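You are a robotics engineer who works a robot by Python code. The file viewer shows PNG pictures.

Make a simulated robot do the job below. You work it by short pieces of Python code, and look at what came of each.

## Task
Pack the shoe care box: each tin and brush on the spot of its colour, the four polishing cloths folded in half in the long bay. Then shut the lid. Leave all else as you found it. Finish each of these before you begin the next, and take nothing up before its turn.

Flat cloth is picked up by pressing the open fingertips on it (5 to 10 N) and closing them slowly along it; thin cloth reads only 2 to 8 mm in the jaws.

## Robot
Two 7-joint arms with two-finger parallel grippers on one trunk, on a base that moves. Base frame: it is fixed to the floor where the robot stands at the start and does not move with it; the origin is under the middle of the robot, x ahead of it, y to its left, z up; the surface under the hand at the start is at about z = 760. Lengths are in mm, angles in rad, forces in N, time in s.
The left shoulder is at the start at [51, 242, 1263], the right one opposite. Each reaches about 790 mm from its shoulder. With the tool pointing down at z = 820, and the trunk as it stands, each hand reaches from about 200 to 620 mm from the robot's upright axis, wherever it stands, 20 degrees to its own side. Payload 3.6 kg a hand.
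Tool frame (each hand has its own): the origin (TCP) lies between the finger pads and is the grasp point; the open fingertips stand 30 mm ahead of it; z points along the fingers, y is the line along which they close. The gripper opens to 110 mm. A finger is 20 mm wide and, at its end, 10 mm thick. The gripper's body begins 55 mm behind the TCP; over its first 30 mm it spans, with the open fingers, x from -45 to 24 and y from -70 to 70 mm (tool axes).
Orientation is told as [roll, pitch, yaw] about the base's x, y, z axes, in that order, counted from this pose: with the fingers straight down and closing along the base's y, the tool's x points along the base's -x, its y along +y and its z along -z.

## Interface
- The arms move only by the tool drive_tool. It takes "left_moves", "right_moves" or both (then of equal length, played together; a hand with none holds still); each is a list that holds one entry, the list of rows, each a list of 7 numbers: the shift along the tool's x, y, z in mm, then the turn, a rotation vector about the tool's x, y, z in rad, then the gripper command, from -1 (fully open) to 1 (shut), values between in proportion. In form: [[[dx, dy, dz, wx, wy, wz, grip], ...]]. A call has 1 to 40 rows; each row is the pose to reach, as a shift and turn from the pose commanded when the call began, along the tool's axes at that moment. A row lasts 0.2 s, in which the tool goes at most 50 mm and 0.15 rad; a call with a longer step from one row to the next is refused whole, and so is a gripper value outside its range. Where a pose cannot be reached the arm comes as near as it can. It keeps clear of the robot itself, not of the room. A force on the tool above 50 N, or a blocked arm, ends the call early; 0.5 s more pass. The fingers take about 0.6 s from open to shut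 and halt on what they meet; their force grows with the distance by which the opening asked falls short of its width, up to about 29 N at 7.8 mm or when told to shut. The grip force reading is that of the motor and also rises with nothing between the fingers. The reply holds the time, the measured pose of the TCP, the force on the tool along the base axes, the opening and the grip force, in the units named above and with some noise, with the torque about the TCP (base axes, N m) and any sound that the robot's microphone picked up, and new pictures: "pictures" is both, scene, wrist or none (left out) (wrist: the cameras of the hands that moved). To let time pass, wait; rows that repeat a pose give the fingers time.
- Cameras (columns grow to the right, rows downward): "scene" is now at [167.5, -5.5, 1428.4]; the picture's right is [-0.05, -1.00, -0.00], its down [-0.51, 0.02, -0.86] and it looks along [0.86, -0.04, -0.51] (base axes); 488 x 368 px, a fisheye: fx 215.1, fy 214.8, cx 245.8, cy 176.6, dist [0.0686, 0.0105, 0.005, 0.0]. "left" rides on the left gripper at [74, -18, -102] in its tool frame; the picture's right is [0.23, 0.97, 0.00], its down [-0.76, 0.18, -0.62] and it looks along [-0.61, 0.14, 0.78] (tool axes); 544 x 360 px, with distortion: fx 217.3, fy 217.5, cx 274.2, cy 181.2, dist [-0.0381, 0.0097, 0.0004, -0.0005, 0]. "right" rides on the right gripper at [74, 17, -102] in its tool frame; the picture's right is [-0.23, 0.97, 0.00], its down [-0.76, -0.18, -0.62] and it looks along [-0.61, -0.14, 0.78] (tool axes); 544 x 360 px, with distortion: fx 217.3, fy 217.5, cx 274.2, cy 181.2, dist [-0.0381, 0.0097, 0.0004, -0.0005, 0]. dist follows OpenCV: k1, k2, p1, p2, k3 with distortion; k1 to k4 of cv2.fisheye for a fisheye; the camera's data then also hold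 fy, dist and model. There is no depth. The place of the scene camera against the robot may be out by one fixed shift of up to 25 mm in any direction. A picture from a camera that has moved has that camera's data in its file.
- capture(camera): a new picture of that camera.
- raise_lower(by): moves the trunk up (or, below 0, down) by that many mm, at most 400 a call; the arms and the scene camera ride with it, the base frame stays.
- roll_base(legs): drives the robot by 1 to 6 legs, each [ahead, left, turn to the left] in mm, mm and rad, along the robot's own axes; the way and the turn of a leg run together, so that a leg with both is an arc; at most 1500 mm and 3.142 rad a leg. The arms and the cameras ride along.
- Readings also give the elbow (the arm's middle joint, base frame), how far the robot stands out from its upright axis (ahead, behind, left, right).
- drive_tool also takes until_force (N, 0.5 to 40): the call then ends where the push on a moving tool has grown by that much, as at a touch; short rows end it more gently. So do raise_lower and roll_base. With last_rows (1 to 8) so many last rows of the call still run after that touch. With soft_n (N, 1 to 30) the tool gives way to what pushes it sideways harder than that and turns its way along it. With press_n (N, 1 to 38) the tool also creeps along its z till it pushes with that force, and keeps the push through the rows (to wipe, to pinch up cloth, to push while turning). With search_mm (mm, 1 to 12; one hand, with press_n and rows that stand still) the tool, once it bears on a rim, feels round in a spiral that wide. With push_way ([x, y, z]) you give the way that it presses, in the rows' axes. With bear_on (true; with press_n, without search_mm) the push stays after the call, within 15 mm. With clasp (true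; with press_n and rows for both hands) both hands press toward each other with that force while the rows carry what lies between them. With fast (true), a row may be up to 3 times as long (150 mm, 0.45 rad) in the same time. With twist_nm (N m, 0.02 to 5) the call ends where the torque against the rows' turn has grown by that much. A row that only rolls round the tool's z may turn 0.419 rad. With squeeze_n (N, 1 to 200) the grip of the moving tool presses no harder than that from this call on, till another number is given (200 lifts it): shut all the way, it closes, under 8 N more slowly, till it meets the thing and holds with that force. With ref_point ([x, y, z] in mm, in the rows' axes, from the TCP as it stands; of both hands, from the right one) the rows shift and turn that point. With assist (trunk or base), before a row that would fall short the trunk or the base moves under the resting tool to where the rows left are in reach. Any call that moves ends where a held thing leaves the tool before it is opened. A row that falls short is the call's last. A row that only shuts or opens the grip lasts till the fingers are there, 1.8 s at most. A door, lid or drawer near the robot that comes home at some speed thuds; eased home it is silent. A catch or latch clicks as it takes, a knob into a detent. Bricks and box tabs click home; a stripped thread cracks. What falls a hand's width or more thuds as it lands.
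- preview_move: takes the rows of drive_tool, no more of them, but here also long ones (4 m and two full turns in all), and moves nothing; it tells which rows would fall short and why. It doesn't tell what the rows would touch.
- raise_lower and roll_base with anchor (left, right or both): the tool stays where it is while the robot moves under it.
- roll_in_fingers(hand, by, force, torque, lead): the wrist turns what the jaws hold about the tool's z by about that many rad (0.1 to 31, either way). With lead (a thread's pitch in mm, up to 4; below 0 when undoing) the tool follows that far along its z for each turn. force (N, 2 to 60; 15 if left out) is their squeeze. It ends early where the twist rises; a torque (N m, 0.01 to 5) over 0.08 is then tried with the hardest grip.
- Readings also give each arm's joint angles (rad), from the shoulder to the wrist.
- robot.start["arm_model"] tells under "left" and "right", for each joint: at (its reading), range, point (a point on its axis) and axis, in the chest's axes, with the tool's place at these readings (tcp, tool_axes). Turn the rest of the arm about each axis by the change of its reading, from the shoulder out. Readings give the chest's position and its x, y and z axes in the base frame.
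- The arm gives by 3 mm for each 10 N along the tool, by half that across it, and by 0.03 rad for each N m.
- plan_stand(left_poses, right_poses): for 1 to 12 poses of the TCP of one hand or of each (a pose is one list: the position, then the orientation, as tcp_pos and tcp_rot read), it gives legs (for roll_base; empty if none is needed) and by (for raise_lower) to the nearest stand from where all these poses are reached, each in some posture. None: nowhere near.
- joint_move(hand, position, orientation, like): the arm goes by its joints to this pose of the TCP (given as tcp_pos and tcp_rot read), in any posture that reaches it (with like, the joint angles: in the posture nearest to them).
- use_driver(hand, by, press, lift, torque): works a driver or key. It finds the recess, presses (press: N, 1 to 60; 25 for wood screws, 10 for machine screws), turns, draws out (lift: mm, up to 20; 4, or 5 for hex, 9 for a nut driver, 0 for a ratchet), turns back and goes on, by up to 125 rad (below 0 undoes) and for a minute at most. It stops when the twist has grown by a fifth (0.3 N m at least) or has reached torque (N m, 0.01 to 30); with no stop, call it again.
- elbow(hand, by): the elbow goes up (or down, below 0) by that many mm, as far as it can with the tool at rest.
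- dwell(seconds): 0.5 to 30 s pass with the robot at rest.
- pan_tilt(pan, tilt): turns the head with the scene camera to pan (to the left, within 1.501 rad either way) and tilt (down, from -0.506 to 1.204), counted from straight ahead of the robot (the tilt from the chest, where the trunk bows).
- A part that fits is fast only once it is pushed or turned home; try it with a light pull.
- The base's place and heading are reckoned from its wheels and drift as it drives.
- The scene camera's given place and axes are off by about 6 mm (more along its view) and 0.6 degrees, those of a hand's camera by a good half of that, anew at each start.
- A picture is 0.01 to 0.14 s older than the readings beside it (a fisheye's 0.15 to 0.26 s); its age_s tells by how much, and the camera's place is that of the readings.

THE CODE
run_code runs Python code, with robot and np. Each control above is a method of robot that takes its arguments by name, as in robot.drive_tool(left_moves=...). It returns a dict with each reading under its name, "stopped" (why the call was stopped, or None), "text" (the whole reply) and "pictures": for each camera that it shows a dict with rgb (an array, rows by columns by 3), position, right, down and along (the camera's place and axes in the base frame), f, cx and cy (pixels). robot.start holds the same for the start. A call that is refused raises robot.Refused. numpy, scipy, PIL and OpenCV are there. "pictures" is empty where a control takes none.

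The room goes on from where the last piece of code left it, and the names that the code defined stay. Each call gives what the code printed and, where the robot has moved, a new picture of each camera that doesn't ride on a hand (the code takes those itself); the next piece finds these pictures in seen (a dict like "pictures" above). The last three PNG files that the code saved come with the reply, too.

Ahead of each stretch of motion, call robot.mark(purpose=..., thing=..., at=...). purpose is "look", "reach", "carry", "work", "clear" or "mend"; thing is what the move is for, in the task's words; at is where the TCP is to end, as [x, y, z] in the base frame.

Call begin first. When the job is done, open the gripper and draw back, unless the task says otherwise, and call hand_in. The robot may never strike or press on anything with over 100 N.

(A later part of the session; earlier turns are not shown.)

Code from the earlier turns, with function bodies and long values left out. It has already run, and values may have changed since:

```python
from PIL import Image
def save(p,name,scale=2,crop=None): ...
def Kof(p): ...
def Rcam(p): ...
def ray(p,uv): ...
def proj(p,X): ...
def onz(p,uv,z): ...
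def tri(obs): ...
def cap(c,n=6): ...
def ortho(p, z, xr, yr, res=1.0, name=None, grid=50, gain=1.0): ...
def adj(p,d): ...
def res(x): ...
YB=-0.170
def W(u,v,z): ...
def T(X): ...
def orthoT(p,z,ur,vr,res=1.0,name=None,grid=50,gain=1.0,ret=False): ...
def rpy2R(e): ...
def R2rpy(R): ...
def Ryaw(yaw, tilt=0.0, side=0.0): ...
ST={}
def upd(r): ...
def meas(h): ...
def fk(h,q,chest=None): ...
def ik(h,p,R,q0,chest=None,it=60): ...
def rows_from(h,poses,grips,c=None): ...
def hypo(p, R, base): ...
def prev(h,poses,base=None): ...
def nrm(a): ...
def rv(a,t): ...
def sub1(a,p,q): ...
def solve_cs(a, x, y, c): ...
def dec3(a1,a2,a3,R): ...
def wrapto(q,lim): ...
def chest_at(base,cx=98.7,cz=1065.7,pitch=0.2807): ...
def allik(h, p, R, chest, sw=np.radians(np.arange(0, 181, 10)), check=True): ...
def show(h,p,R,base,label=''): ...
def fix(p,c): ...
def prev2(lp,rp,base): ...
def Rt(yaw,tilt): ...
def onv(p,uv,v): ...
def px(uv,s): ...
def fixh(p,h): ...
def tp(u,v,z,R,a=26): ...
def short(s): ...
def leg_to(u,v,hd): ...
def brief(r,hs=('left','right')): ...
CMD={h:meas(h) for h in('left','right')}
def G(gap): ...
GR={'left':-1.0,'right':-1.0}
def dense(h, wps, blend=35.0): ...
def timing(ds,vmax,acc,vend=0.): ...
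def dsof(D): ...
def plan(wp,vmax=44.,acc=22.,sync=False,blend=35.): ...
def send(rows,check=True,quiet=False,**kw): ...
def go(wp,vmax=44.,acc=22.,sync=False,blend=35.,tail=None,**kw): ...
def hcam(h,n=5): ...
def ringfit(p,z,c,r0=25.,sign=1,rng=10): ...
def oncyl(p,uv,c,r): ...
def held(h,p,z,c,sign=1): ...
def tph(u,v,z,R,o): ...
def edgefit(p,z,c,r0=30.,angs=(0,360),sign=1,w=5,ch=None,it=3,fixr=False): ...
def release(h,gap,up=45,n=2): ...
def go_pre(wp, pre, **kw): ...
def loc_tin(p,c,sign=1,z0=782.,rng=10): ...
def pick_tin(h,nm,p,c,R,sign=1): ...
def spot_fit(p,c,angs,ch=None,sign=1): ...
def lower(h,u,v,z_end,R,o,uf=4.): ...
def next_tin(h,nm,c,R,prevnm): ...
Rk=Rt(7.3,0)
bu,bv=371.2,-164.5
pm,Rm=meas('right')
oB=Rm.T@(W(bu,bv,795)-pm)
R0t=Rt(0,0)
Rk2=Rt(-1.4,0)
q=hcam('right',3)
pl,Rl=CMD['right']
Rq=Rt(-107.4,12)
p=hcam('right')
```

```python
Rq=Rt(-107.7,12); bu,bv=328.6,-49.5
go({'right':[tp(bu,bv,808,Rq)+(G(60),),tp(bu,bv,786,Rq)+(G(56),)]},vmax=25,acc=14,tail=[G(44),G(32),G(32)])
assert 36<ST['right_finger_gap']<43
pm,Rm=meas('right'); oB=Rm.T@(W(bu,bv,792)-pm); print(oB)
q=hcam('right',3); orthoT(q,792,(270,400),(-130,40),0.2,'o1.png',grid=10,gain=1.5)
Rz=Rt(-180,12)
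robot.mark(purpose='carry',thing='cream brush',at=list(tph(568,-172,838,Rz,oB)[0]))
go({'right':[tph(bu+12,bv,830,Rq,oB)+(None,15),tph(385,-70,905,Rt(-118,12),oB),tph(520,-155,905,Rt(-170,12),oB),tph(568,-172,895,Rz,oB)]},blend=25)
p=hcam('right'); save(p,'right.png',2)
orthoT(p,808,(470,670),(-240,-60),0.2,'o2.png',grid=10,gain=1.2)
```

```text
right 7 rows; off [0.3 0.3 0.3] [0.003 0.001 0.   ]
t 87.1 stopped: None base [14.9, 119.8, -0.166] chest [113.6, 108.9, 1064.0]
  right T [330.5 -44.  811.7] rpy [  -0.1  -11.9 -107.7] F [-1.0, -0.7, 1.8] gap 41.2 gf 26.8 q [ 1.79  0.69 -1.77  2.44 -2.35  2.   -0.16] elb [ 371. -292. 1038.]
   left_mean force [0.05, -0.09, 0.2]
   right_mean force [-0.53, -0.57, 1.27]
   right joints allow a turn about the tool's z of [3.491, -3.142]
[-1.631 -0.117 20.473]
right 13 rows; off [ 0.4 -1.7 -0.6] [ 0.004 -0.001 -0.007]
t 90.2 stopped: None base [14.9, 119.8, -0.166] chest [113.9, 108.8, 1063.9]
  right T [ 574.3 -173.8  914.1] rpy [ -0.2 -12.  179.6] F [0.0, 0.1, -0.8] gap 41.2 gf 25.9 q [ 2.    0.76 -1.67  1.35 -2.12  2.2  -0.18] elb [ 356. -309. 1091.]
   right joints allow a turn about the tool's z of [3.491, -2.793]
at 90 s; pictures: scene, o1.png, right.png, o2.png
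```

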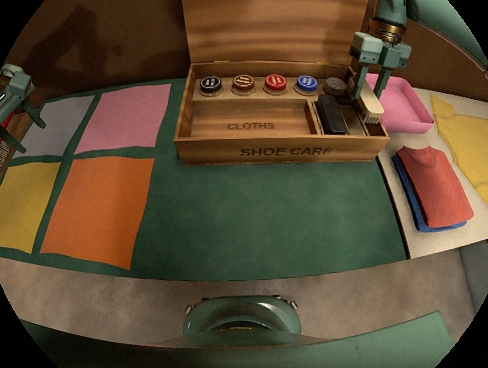

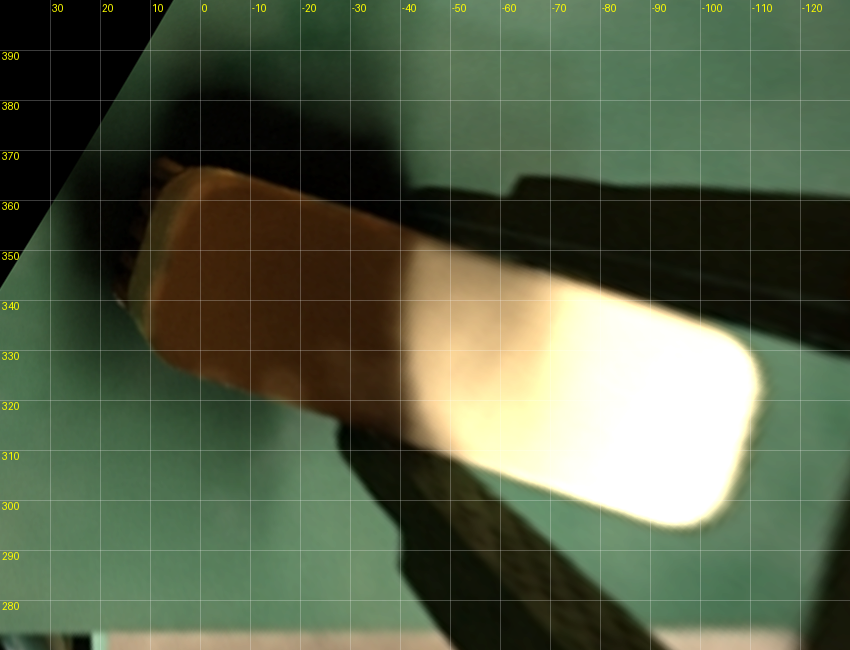

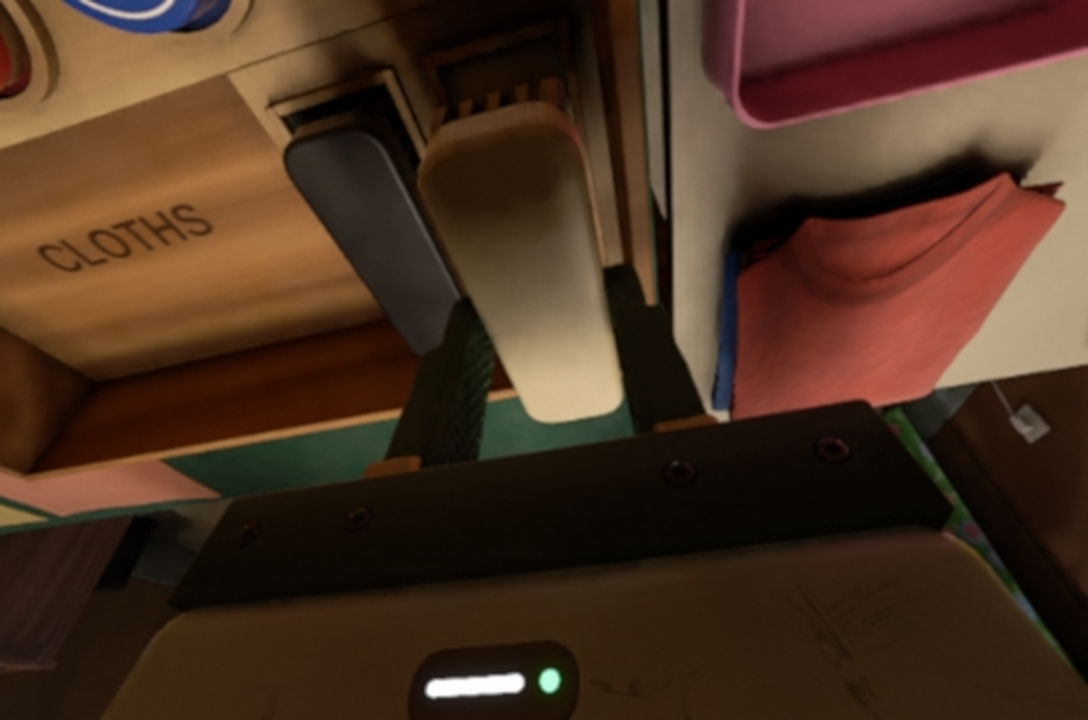

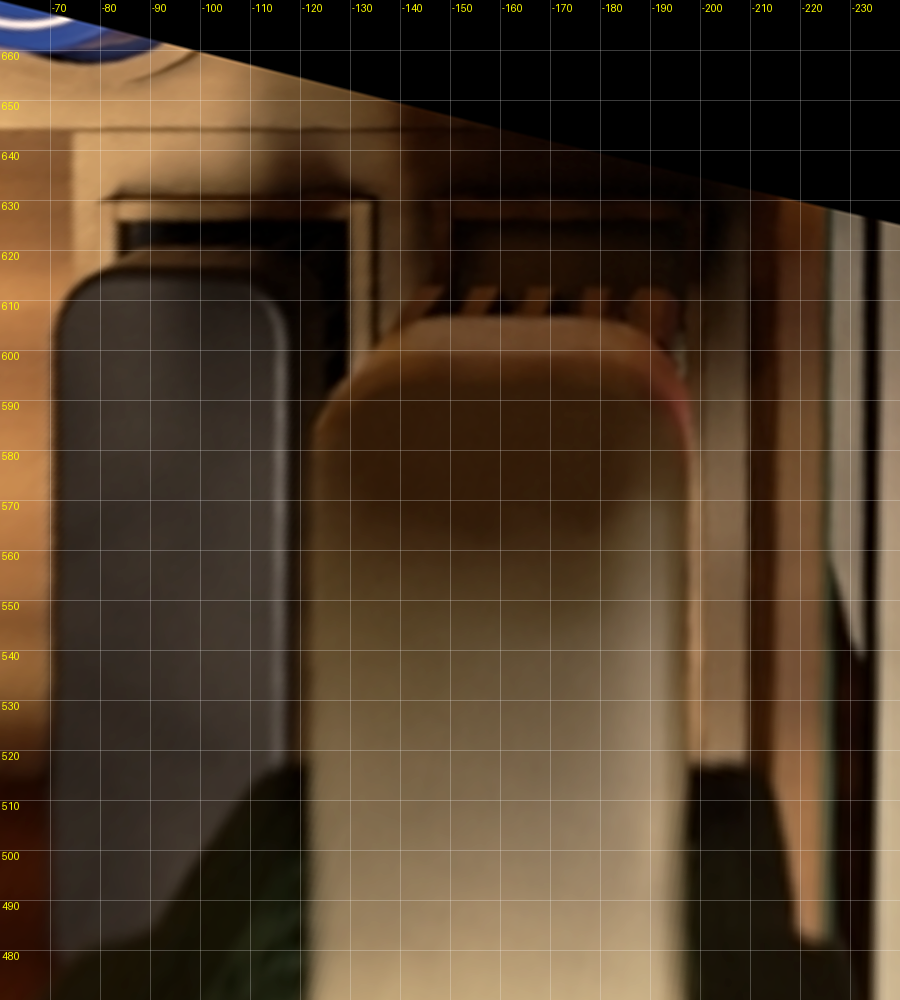

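```python
Rz2=Rt(-179.5,12); c0=T(CMD['right'][0]); 
r=go({'right':[(W(c0[0]-6.9,c0[1]+3.3,897),Rz2),(W(c0[0]-6.9,c0[1]+3.3,850),Rz2)]},vmax=8,acc=5,blend=6,until_force=4)
q=hcam('right',3); save(q,'seat.png',2); orthoT(q,808,(470,670),(-240,-60),0.2,'o2.png',grid=10,gain=2.5)
```

```text
right 10 rows; off [ 0.3 -0.6 14.8] [ 0.004  0.001 -0.005]
t 93.2 stopped: stopped in row 9 (right hand): the force on the tool changed by as much as was asked; the commanded pose now lies on the row's line, as far along as the tool got base [14.9, 119.8, -0.166] chest [113.9, 108.8, 1063.9]
  right T [ 567.2 -169.4  864.8] rpy [ -0.2 -12.1 180.3] F [0.2, 0.2, -0.3] gap 41.2 gf 26.2 q [ 1.88  0.78 -1.65  1.4  -2.13  2.09 -0.09] elb [ 355. -314. 1064.]
   right joints allow a turn about the tool's z of [3.491, -2.967]
   stopped in row 9 (right hand) the force on the tool changed by as much as was asked; the commanded pose now lies on the row's line, as far along as the tool got
at 93 s; pictures: scene, seat.png, o2.png
```

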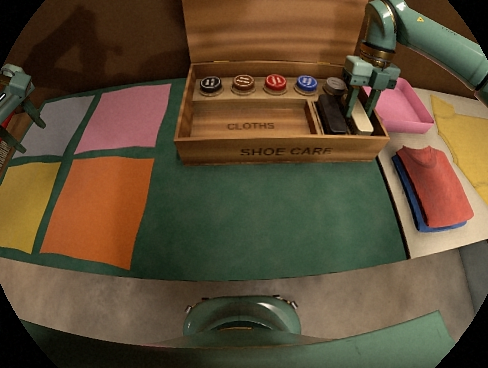

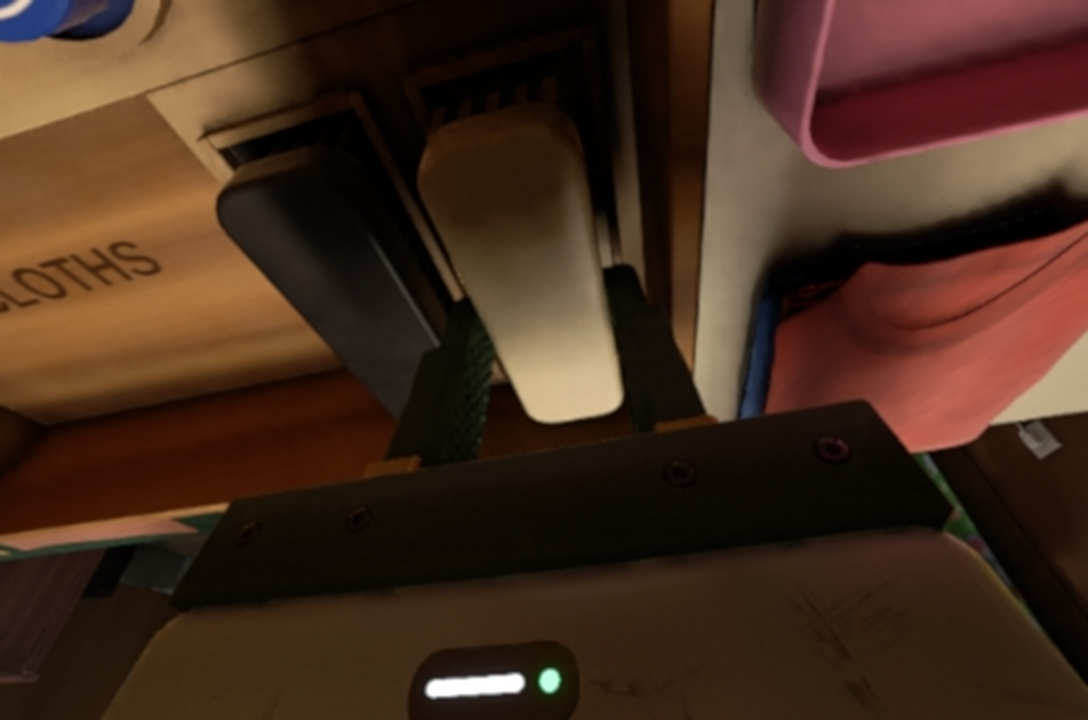

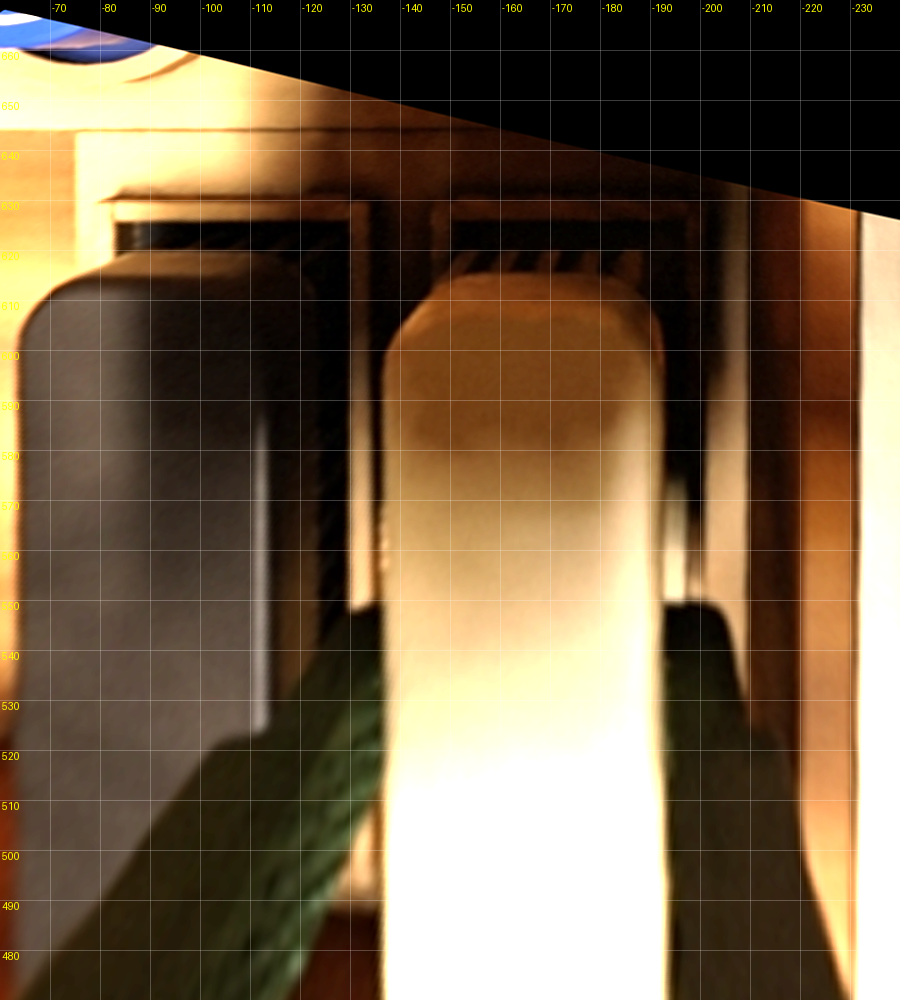

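```python
c0=T(CMD['right'][0]); Rl=CMD['right'][1]
robot.mark(purpose='mend',thing='cream brush',at=list(W(c0[0]+2.5,c0[1]-2.5,859)))
ps=[(W(c0[0]+1,c0[1]-1,c0[2]+1),Rl),(W(c0[0]+2.5,c0[1]-2.6,c0[2]+1),Rl)]+[(W(c0[0]+2.5,c0[1]-2.6,c0[2]-d),Rl) for d in (2,5,8,11)]
r=send({'right':rows_from('right',ps,[GR['right']]*len(ps))},until_force=4)
q=hcam('right',3); save(q,'seat.png',2); orthoT(q,808,(470,670),(-240,-60),0.2,'o2.png',grid=10,gain=2.5)
```

```text
right 6 rows; off [-0.2  0.3  3.9] [-0.    -0.002 -0.   ]
t 95.1 stopped: stopped in row 6 (right hand): the force on the tool changed by as much as was asked; the commanded pose now lies on the row's line, as far along as the tool got base [14.9, 119.8, -0.166] chest [113.8, 108.8, 1063.9]
  right T [ 569.6 -171.7  857.7] rpy [ -0.2 -12.  180.3] F [-0.1, -0.6, -0.2] gap 41.2 gf 26.4 q [ 1.87  0.78 -1.65  1.38 -2.13  2.07 -0.09] elb [ 356. -312. 1061.]
   right joints allow a turn about the tool's z of [3.491, -2.967]
   stopped in row 6 (right hand) the force on the tool changed by as much as was asked; the commanded pose now lies on the row's line, as far along as the tool got
at 95 s; pictures: scene, seat.png, o2.png
```

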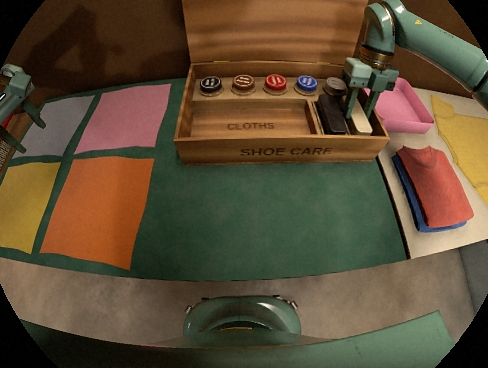

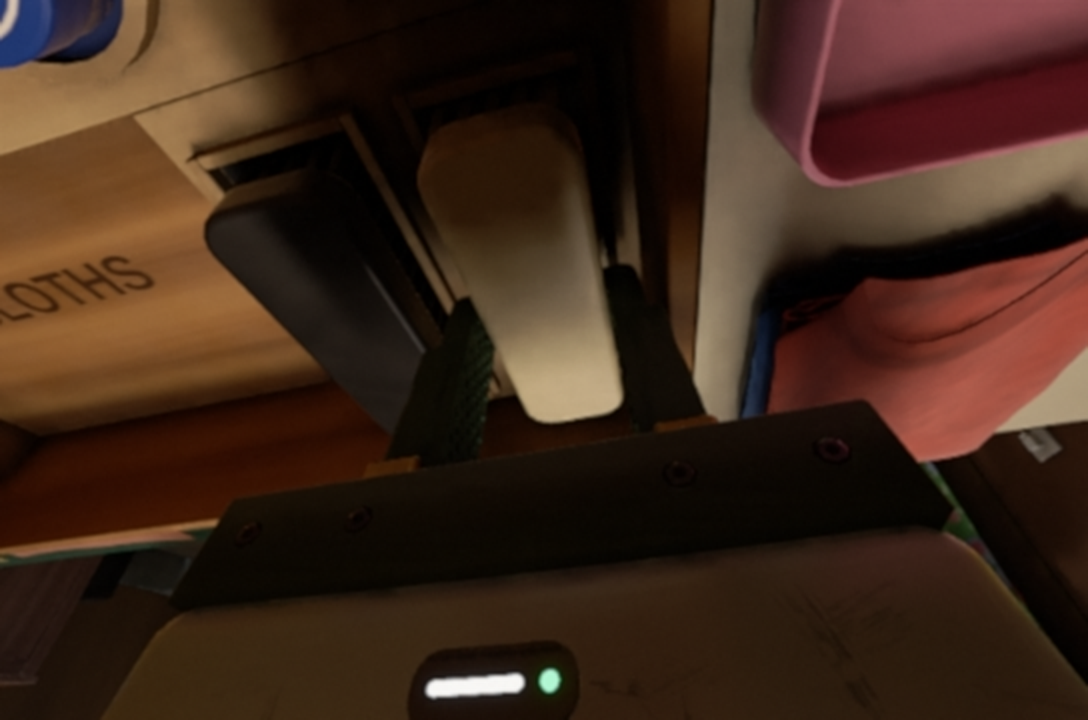

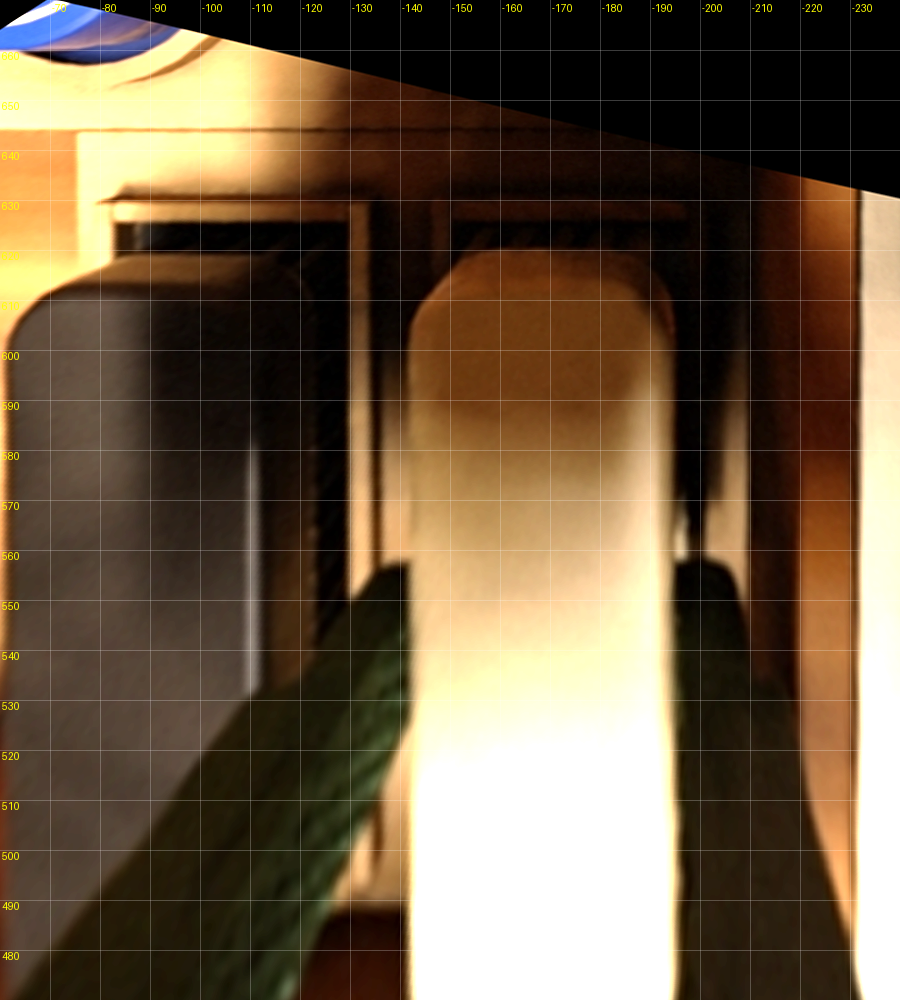

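```python
pl,Rl=CMD['right']
robot.mark(purpose='clear',thing='cream brush',at=list(W(420,120,940)))
go_pre({'right':[(pl+W(0,0.5,62),Rl,G(45),15),(W(520,-90,940),Rt(-150,12),G(52),60),(W(420,120,940),Rt(-87,12),G(60))]},{'right':[G(45),G(45)]})
s=fix(cap('scene'),'scene'); orthoT(s,820,(470,780),(-240,260),0.5,'o1.png',grid=0,gain=1.4)
def tip(u,v,z,R): return (W(u,v,z)-30*R[:,2],R)
def pair(u,v,z,half=102,yaw=0,tilt=12):
    a=np.radians(yaw); d=np.array([-np.sin(a),np.cos(a)])*half
    return tip(u+d[0],v+d[1],z,Rt(90+yaw,-tilt)),tip(u-d[0],v-d[1],z,Rt(-90+yaw,-tilt))
L,R_=pair(389,446,760); print(T(L[0]),T(L[1][:,0]),T(L[1][:,2]),T(R_[0]),T(R_[1][:,0]),T(R_[1][:,2]))
```

```text
right 18 rows; off [-0.4 -0.8 -1. ] [ 0.    -0.003  0.007]
t 99.2 stopped: None base [14.9, 119.8, -0.166] chest [113.7, 108.9, 1064.4]
  right T [419.6 119.2 939. ] rpy [  0.2 -12.  -86.6] F [0.2, -0.6, 0.3] gap 60.2 gf 0.1 q [ 2.12  0.14 -1.62  1.82 -2.04  2.11 -0.69] elb [ 415. -131. 1139.]
   right joints allow a turn about the tool's z of [4.189, -2.269]
[389.    554.237 789.344] [-0.    -0.978  0.208] [-0.    -0.208 -0.978] [389.    337.763 789.344] [-0.     0.978  0.208] [-0.     0.208 -0.978]
at 99 s; pictures: scene, o1.png
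```

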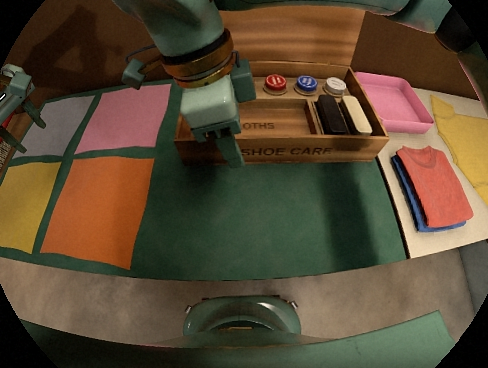

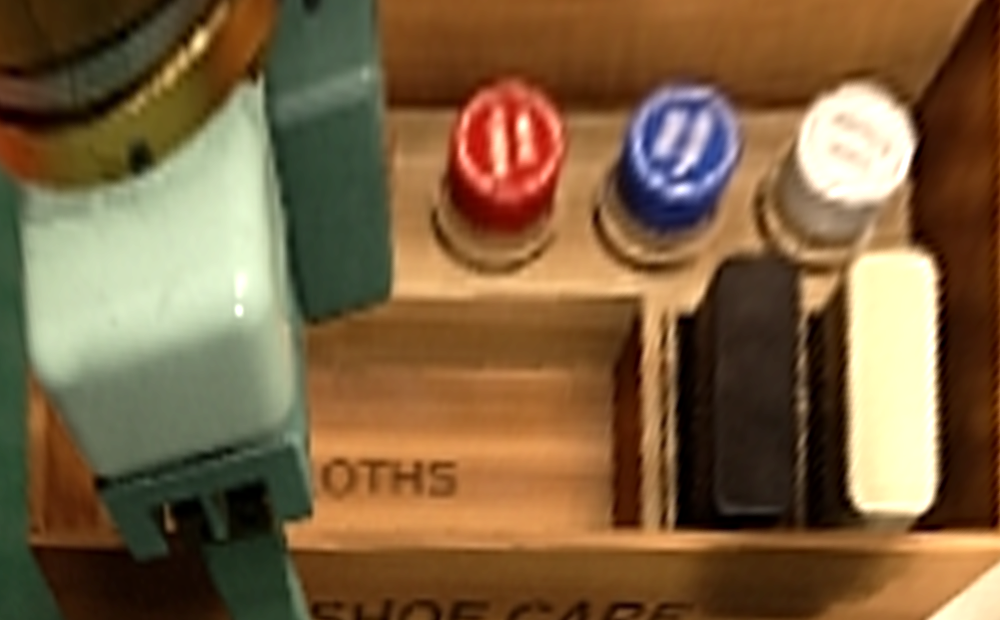

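```python
def prevpath(ps,base):
    return short(prev2([a for a,b in ps],[b for a,b in ps],base))
for base in [(-5,240,0),(-5,280,0),(-5,330,0)]:
    for t in (0,4,8,12):
        ps=[pair(400,base[1]+100,900,tilt=t,half=130),pair(389,446,820,tilt=t),pair(389,446,758,tilt=t),pair(389,446,900,tilt=t)]
        ps2=[pair(400,base[1]+100,900,tilt=t,half=130),pair(420,80,880,tilt=t),pair(560,80,850,tilt=t),pair(610,80,780,tilt=t)]
        print(base,t,'|',prevpath(ps,base),'|',prevpath(ps2,base))
for base in [(-5,446,0),(-5,400,0),(20,360,0)]:
    for t in (4,8,12):
        ps=[pair(400,base[1]+100,900,tilt=t,half=130),pair(671,446,820,tilt=t),pair(671,446,758,tilt=t),pair(671,446,900,tilt=t)]
        print(base,t,'|',prevpath(ps,base))
```

```text
(-5, 240, 0) 0 | ok | ok
(-5, 240, 0) 4 | ok | ok
(-5, 240, 0) 8 | ok | ok
(-5, 240, 0) 12 | ok | ok
(-5, 280, 0) 0 | ok | row 4 (row 4: joint 2 at its end (1 is at the shoulder); short by 9.0 mm an
(-5, 280, 0) 4 | ok | ok
(-5, 280, 0) 8 | ok | ok
(-5, 280, 0) 12 | ok | ok
(-5, 330, 0) 0 | ok | row 3, 4 (row 3: joint 2 at its end (1 is at the shoulder); short by 10.0 m
(-5, 330, 0) 4 | ok | row 4 (row 4: joint 2 at its end (1 is at the shoulder); short by 65.0 mm a
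(-5, 330, 0) 8 | ok | row 4 (row 4: joint 2 at its end (1 is at the shoulder); short by 40.0 mm a
(-5, 330, 0) 12 | ok | row 4 (row 4: joint 2 at its end (1 is at the shoulder); short by 18.0 mm a
(-5, 446, 0) 4 | ok
(-5, 446, 0) 8 | ok
(-5, 446, 0) 12 | ok
(-5, 400, 0) 4 | ok
(-5, 400, 0) 8 | ok
(-5, 400, 0) 12 | ok
(20, 360, 0) 4 | ok
(20, 360, 0) 8 | ok
(20, 360, 0) 12 | ok
at 99 s; pictures: scene
```

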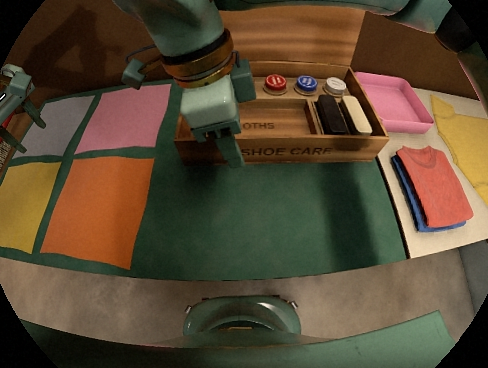

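```python
def drive(u,v,hd=0.,**kw):
    x0,y0,t0=ST['robot x, y, heading']
    r=upd(robot.roll_base(legs=[leg_to(u,v,hd)],**kw)); brief(r)
    for h in CMD: CMD[h]=meas(h)
    print('base T',T(np.r_[ST['robot x, y, heading'][:2],0]),np.degrees(ST['robot x, y, heading'][2]-YB)); return r
robot.mark(purpose='reach',thing='orange cloth',at=list(W(420,240,940)))
drive(-5,240)
s=fix(cap('scene'),'scene'); orthoT(s,759,(230,850),(200,900),0.6,'o1.png',grid=50,gain=1.2)
pL=hcam('left'); pR=hcam('right'); orthoT(pL,760,(230,850),(200,900),0.6,'o2.png',grid=50,gain=1.2)
```

```text
t 100.8 stopped: None base [33.4, 244.4, -0.177] chest [134.9, 226.4, 1064.5]
  left T [455.4 618.6 959.3] rpy [  0.  -11.9  69.3] F [0.2, 0.1, 0.2] gap 49.8 gf 0.1 q [ 2.59  1.23 -2.12  2.1  -2.18  2.06 -1.82] elb [ 223.  771. 1135.]
  right T [420.5 236.2 939.7] rpy [  0.2 -12.  -87.1] F [0.4, -0.1, 0.0] gap 60.2 gf 0.0 q [ 2.12  0.14 -1.62  1.82 -2.04  2.11 -0.69] elb [ 414.  -14. 1139.]
base T [ -8.43  246.528   0.   ] -0.40107045659157503
at 101 s; pictures: scene, o1.png, o2.png
```

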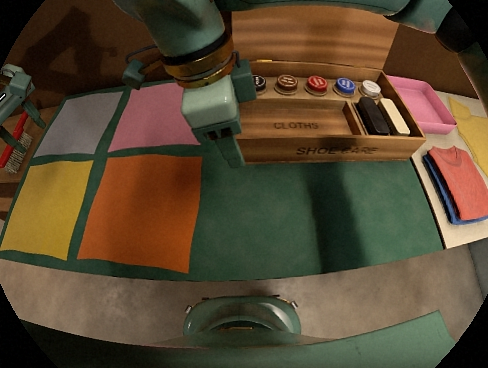

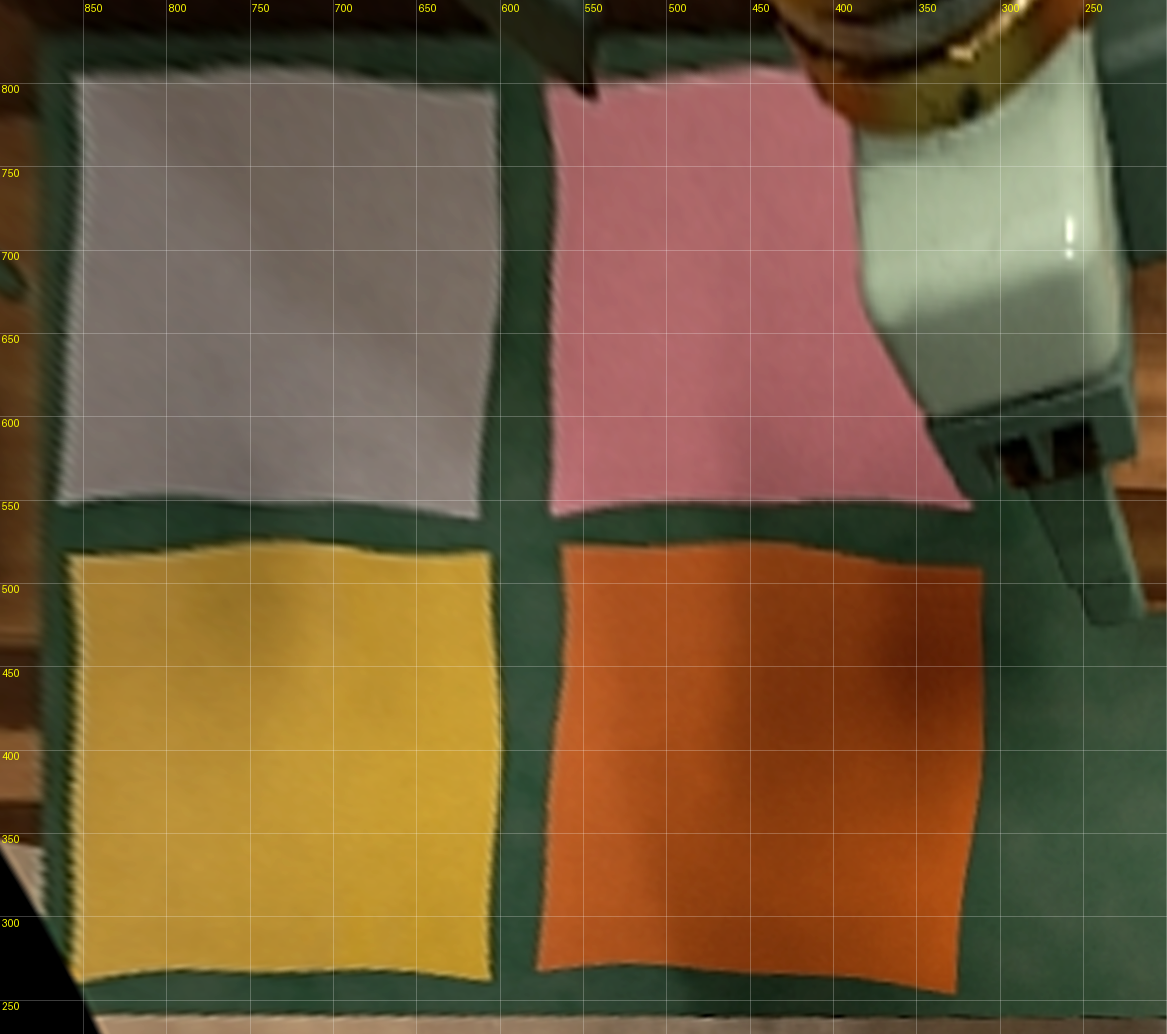

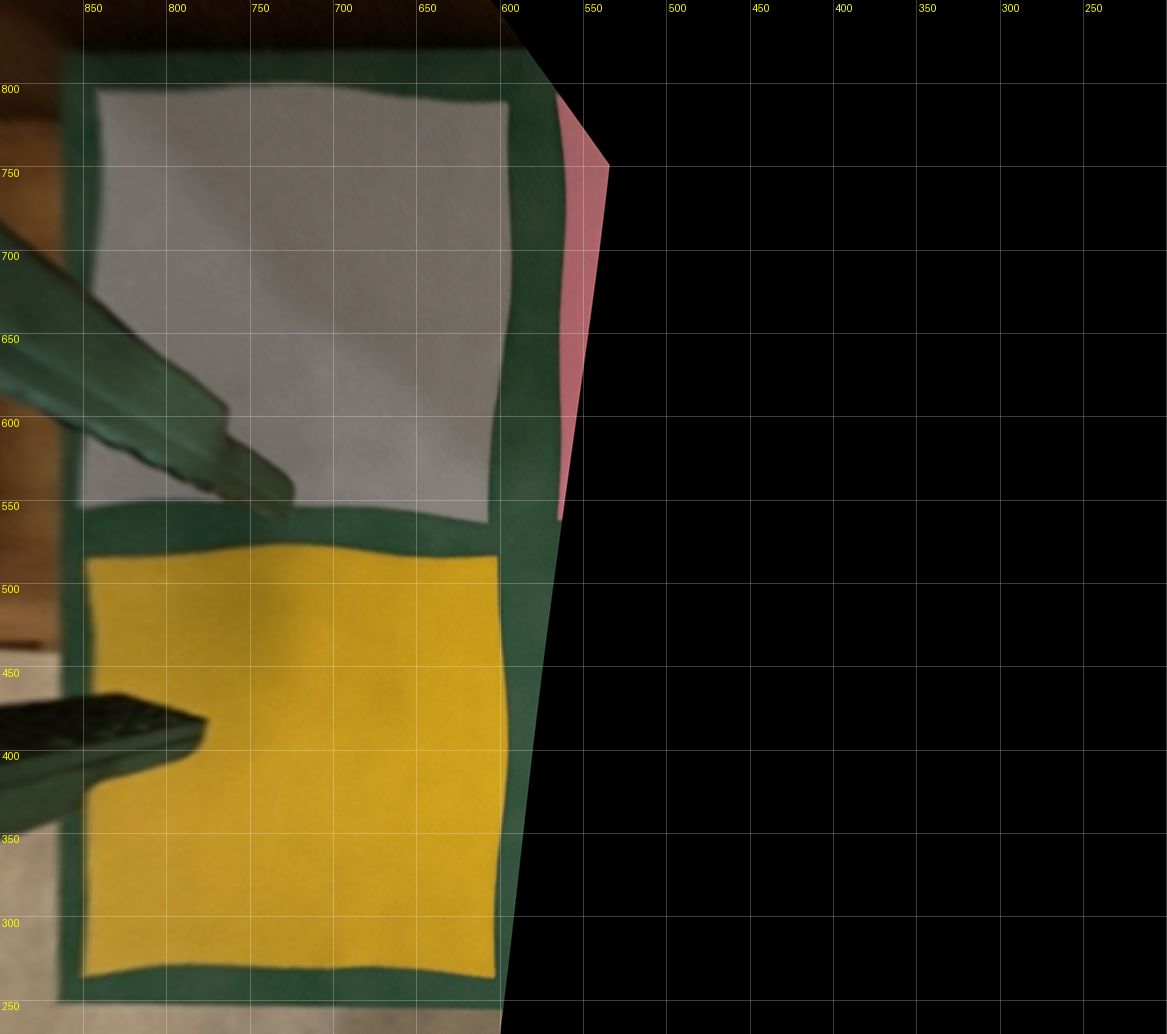

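```python
TL=6
def pair(u,v,z,half=105,yaw=0,tilt=None):
    tilt=TL if tilt is None else tilt
    a=np.radians(yaw); d=np.array([-np.sin(a),np.cos(a)])*half
    return tip(u+d[0],v+d[1],z,Rt(90+yaw,-tilt)),tip(u-d[0],v-d[1],z,Rt(-90+yaw,-tilt))
def wp2(lst):
    # lst: (pair, grip[, blend])
    return {'left':[x[0][0]+tuple(x[1:]) for x in lst],'right':[x[0][1]+tuple(x[1:]) for x in lst]}
def tips(): return [T(meas(h)[0]+30*meas(h)[1][:,2]).round(1) for h in('left','right')]
cu,cv_,cy=389.5,439,-3.6
robot.mark(purpose='reach',thing='orange cloth',at=list(pair(cu,cv_,760,yaw=cy)[0][0]))
go(wp2([(pair(cu+8,cv_,850,half=122,yaw=cy),G(50)),(pair(cu,cv_,795,yaw=cy),G(50))]),sync=True)
pL=hcam('left'); pR=hcam('right'); print(tips())
def two(a,b,name,sc=1.4):
    I=Image.new('RGB',(int(544*sc)*2,int(360*sc)))
    for i,p in enumerate((a,b)): I.paste(Image.fromarray(p['rgb']).resize((int(544*sc),int(360*sc)),Image.LANCZOS),(i*int(544*sc),0))
    I.save(name)
two(pL,pR,'hands.png')
def twoo(z,ur,vr,name,res=.5,gain=1.3,grid=20):
    a=orthoT(pL,z,ur,vr,res,grid=grid,gain=gain,ret=True); b=orthoT(pR,z,ur,vr,res,grid=grid,gain=gain,ret=True)
    I=Image.new('RGB',(a.width*2+10,a.height)); I.paste(a,(0,0)); I.paste(b,(a.width+10,0)); I.save(name)
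twoo(760,(230,560),(270,620),'o1.png')
```

```text
left 7 rows; off [-0.2 -1.4  0.6] [ 0.004 -0.001  0.003]
right 7 rows; off [ 0.1 -0.7 -0. ] [0.001 0.003 0.001]
t 102.8 stopped: None base [33.3, 243.9, -0.177] chest [134.8, 225.1, 1064.4]
  left T [396.1 545.5 825.4] rpy [ 0.   5.8 86.6] F [-0.2, -0.1, 0.0] gap 49.8 gf 0.1 q [ 2.14  1.33 -2.06  2.31 -2.05  1.54 -1.12] elb [ 216.  783. 1074.]
  right T [382.8 330.3 824.8] rpy [ -0.2   6.  -93.6] F [-0.4, -0.3, 0.1] gap 49.8 gf 0.1 q [ 1.72  0.02 -1.6   1.83 -2.29  1.78 -0.26] elb [ 421.   23. 1016.]
   left joints allow a turn about the tool's z of [1.92, -4.189]
   right joints allow a turn about the tool's z of [3.665, -2.967]
[array([395.9, 542.5, 795.6]), array([382.9, 333.5, 795. ])]
at 103 s; pictures: scene, hands.png, o1.png
```

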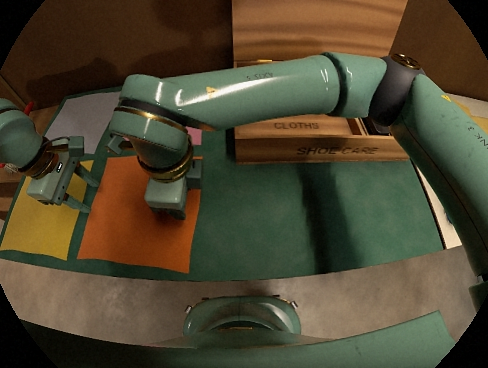

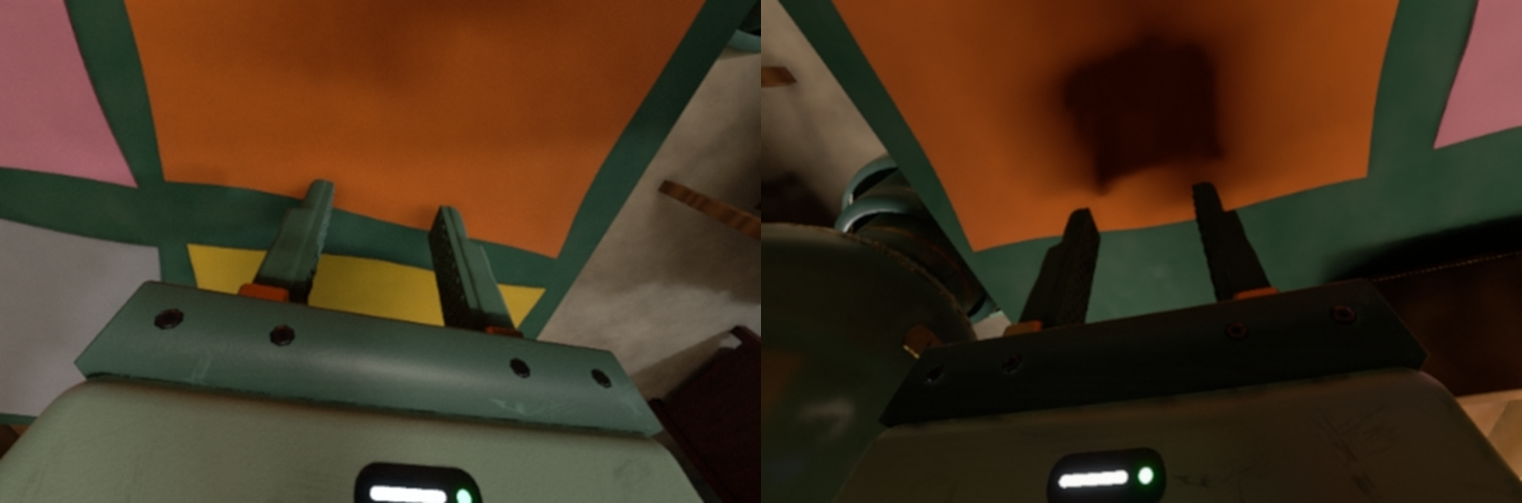

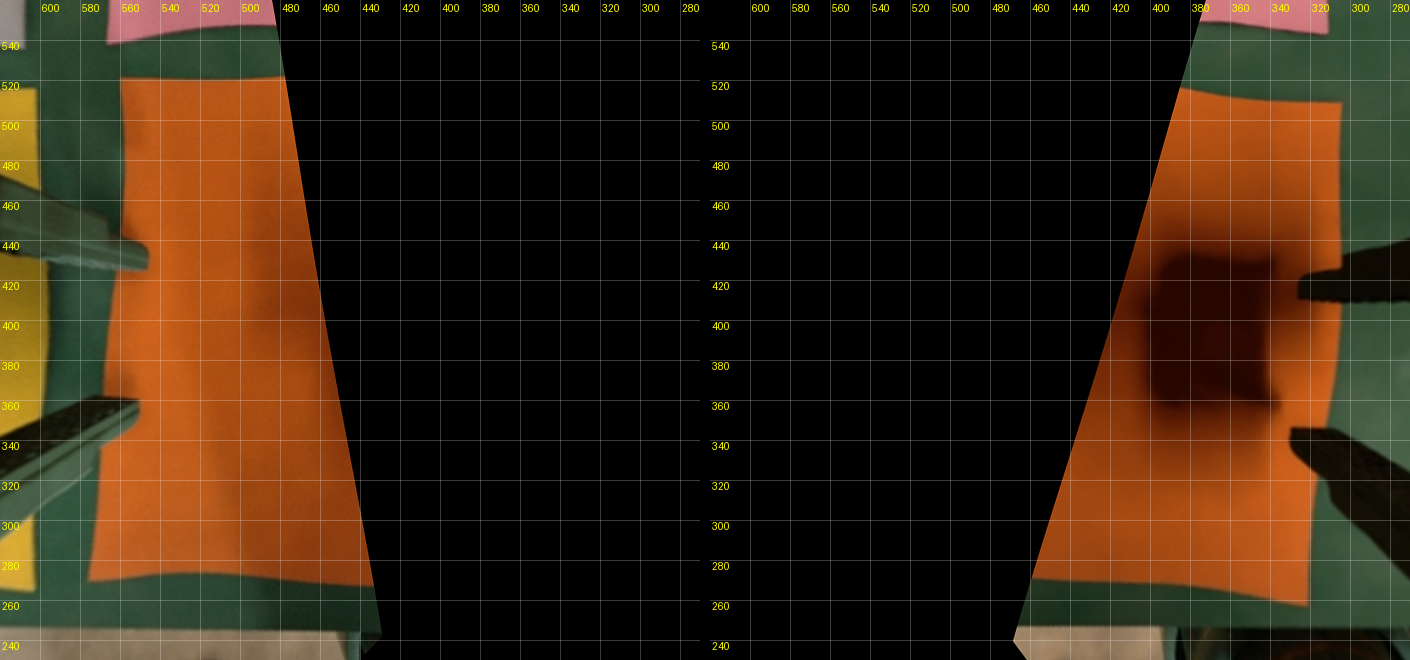

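```python
cu,cv_=390.5,437.5
go(wp2([(pair(cu,cv_,765,yaw=cy),G(50))]),sync=True,vmax=20,acc=14,quiet=True)
robot.mark(purpose='work',thing='orange cloth',at=list(pair(cu,cv_,759,yaw=cy)[0][0]))
def pinch(g0=50,n=8,f=7):
    gs=[G(g0)]*4+[G(g0*(1-(i+1)/n)) for i in range(n)]+[1.0,1.0]
    return send({h:[[0.,0,0,0,0,0,g] for g in gs] for h in('left','right')},press_n=f)
r=pinch(); print(tips())
pL=hcam('left',3); pR=hcam('right',3); two(pL,pR,'hands.png'); save(cap('scene',3),'scene.png',4,(0,100,260,300))
```

```text
left 14 rows; off [ 1.  -2.2 -1.3] [-0.001 -0.003  0.002]
right 14 rows; off [ 1.1 -0.5 -1.5] [0.006 0.001 0.004]
t 109.8 stopped: None base [33.3, 244.0, -0.177] chest [134.6, 225.0, 1064.6]
  left T [398.2 543.2 793.5] rpy [-0.2  6.  86.5] F [2.6, -0.3, 6.2] gap 2.5 gf 25.5 q [ 2.08  1.3  -2.12  2.28 -2.08  1.42 -1.06] elb [ 226.  778. 1069.]
  right T [384.8 329.  793.3] rpy [ -0.1   6.3 -93.4] F [1.6, 1.4, 6.0] gap 2.5 gf 26.9 q [ 1.66  0.03 -1.65  1.82 -2.33  1.72 -0.24] elb [418.  21. 998.]
   left_mean force [1.47, 0.53, 6.57]
   right_mean force [1.22, -0.63, 6.66]
   left joints allow a turn about the tool's z of [1.92, -4.014]
   right joints allow a turn about the tool's z of [3.491, -2.967]
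[array([398.1, 540.1, 763.7]), array([384.9, 332.3, 763.5])]
at 110 s; pictures: scene, hands.png, scene.png
```

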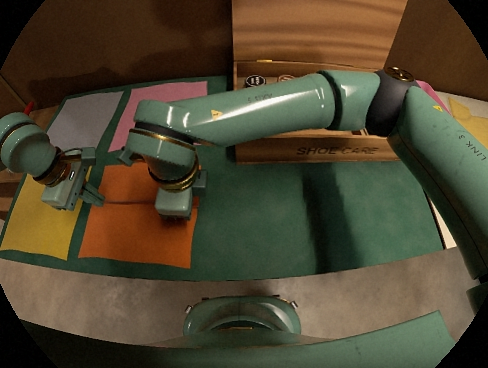

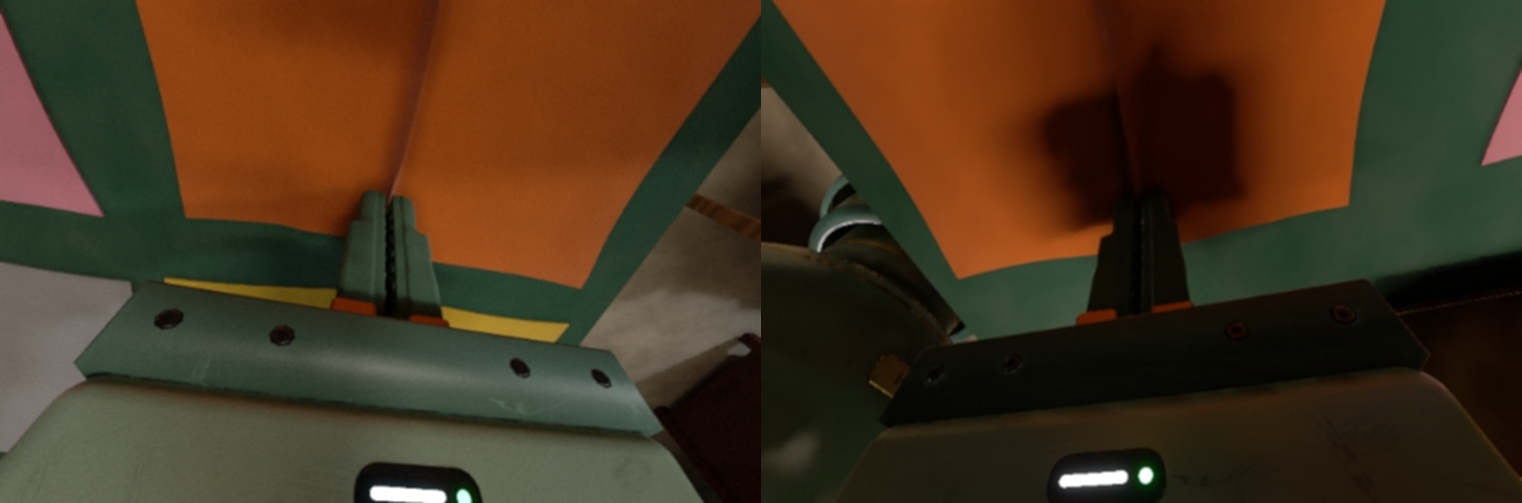

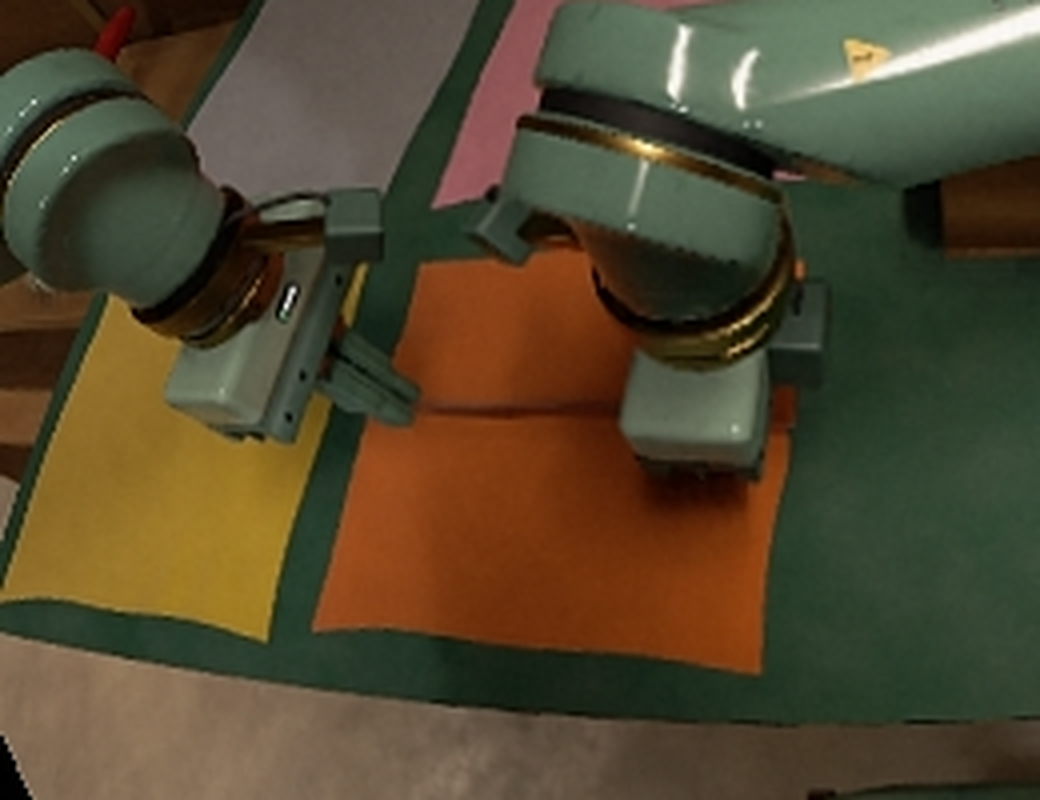

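```python
twoo(760,(230,560),(270,620),'o1.png',gain=1.6)
s=fix(cap('scene'),'scene'); orthoT(s,759,(230,560),(270,620),0.4,'o2.png',grid=20,gain=1.4)
```

```text
at 110 s; pictures: o1.png, o2.png
```

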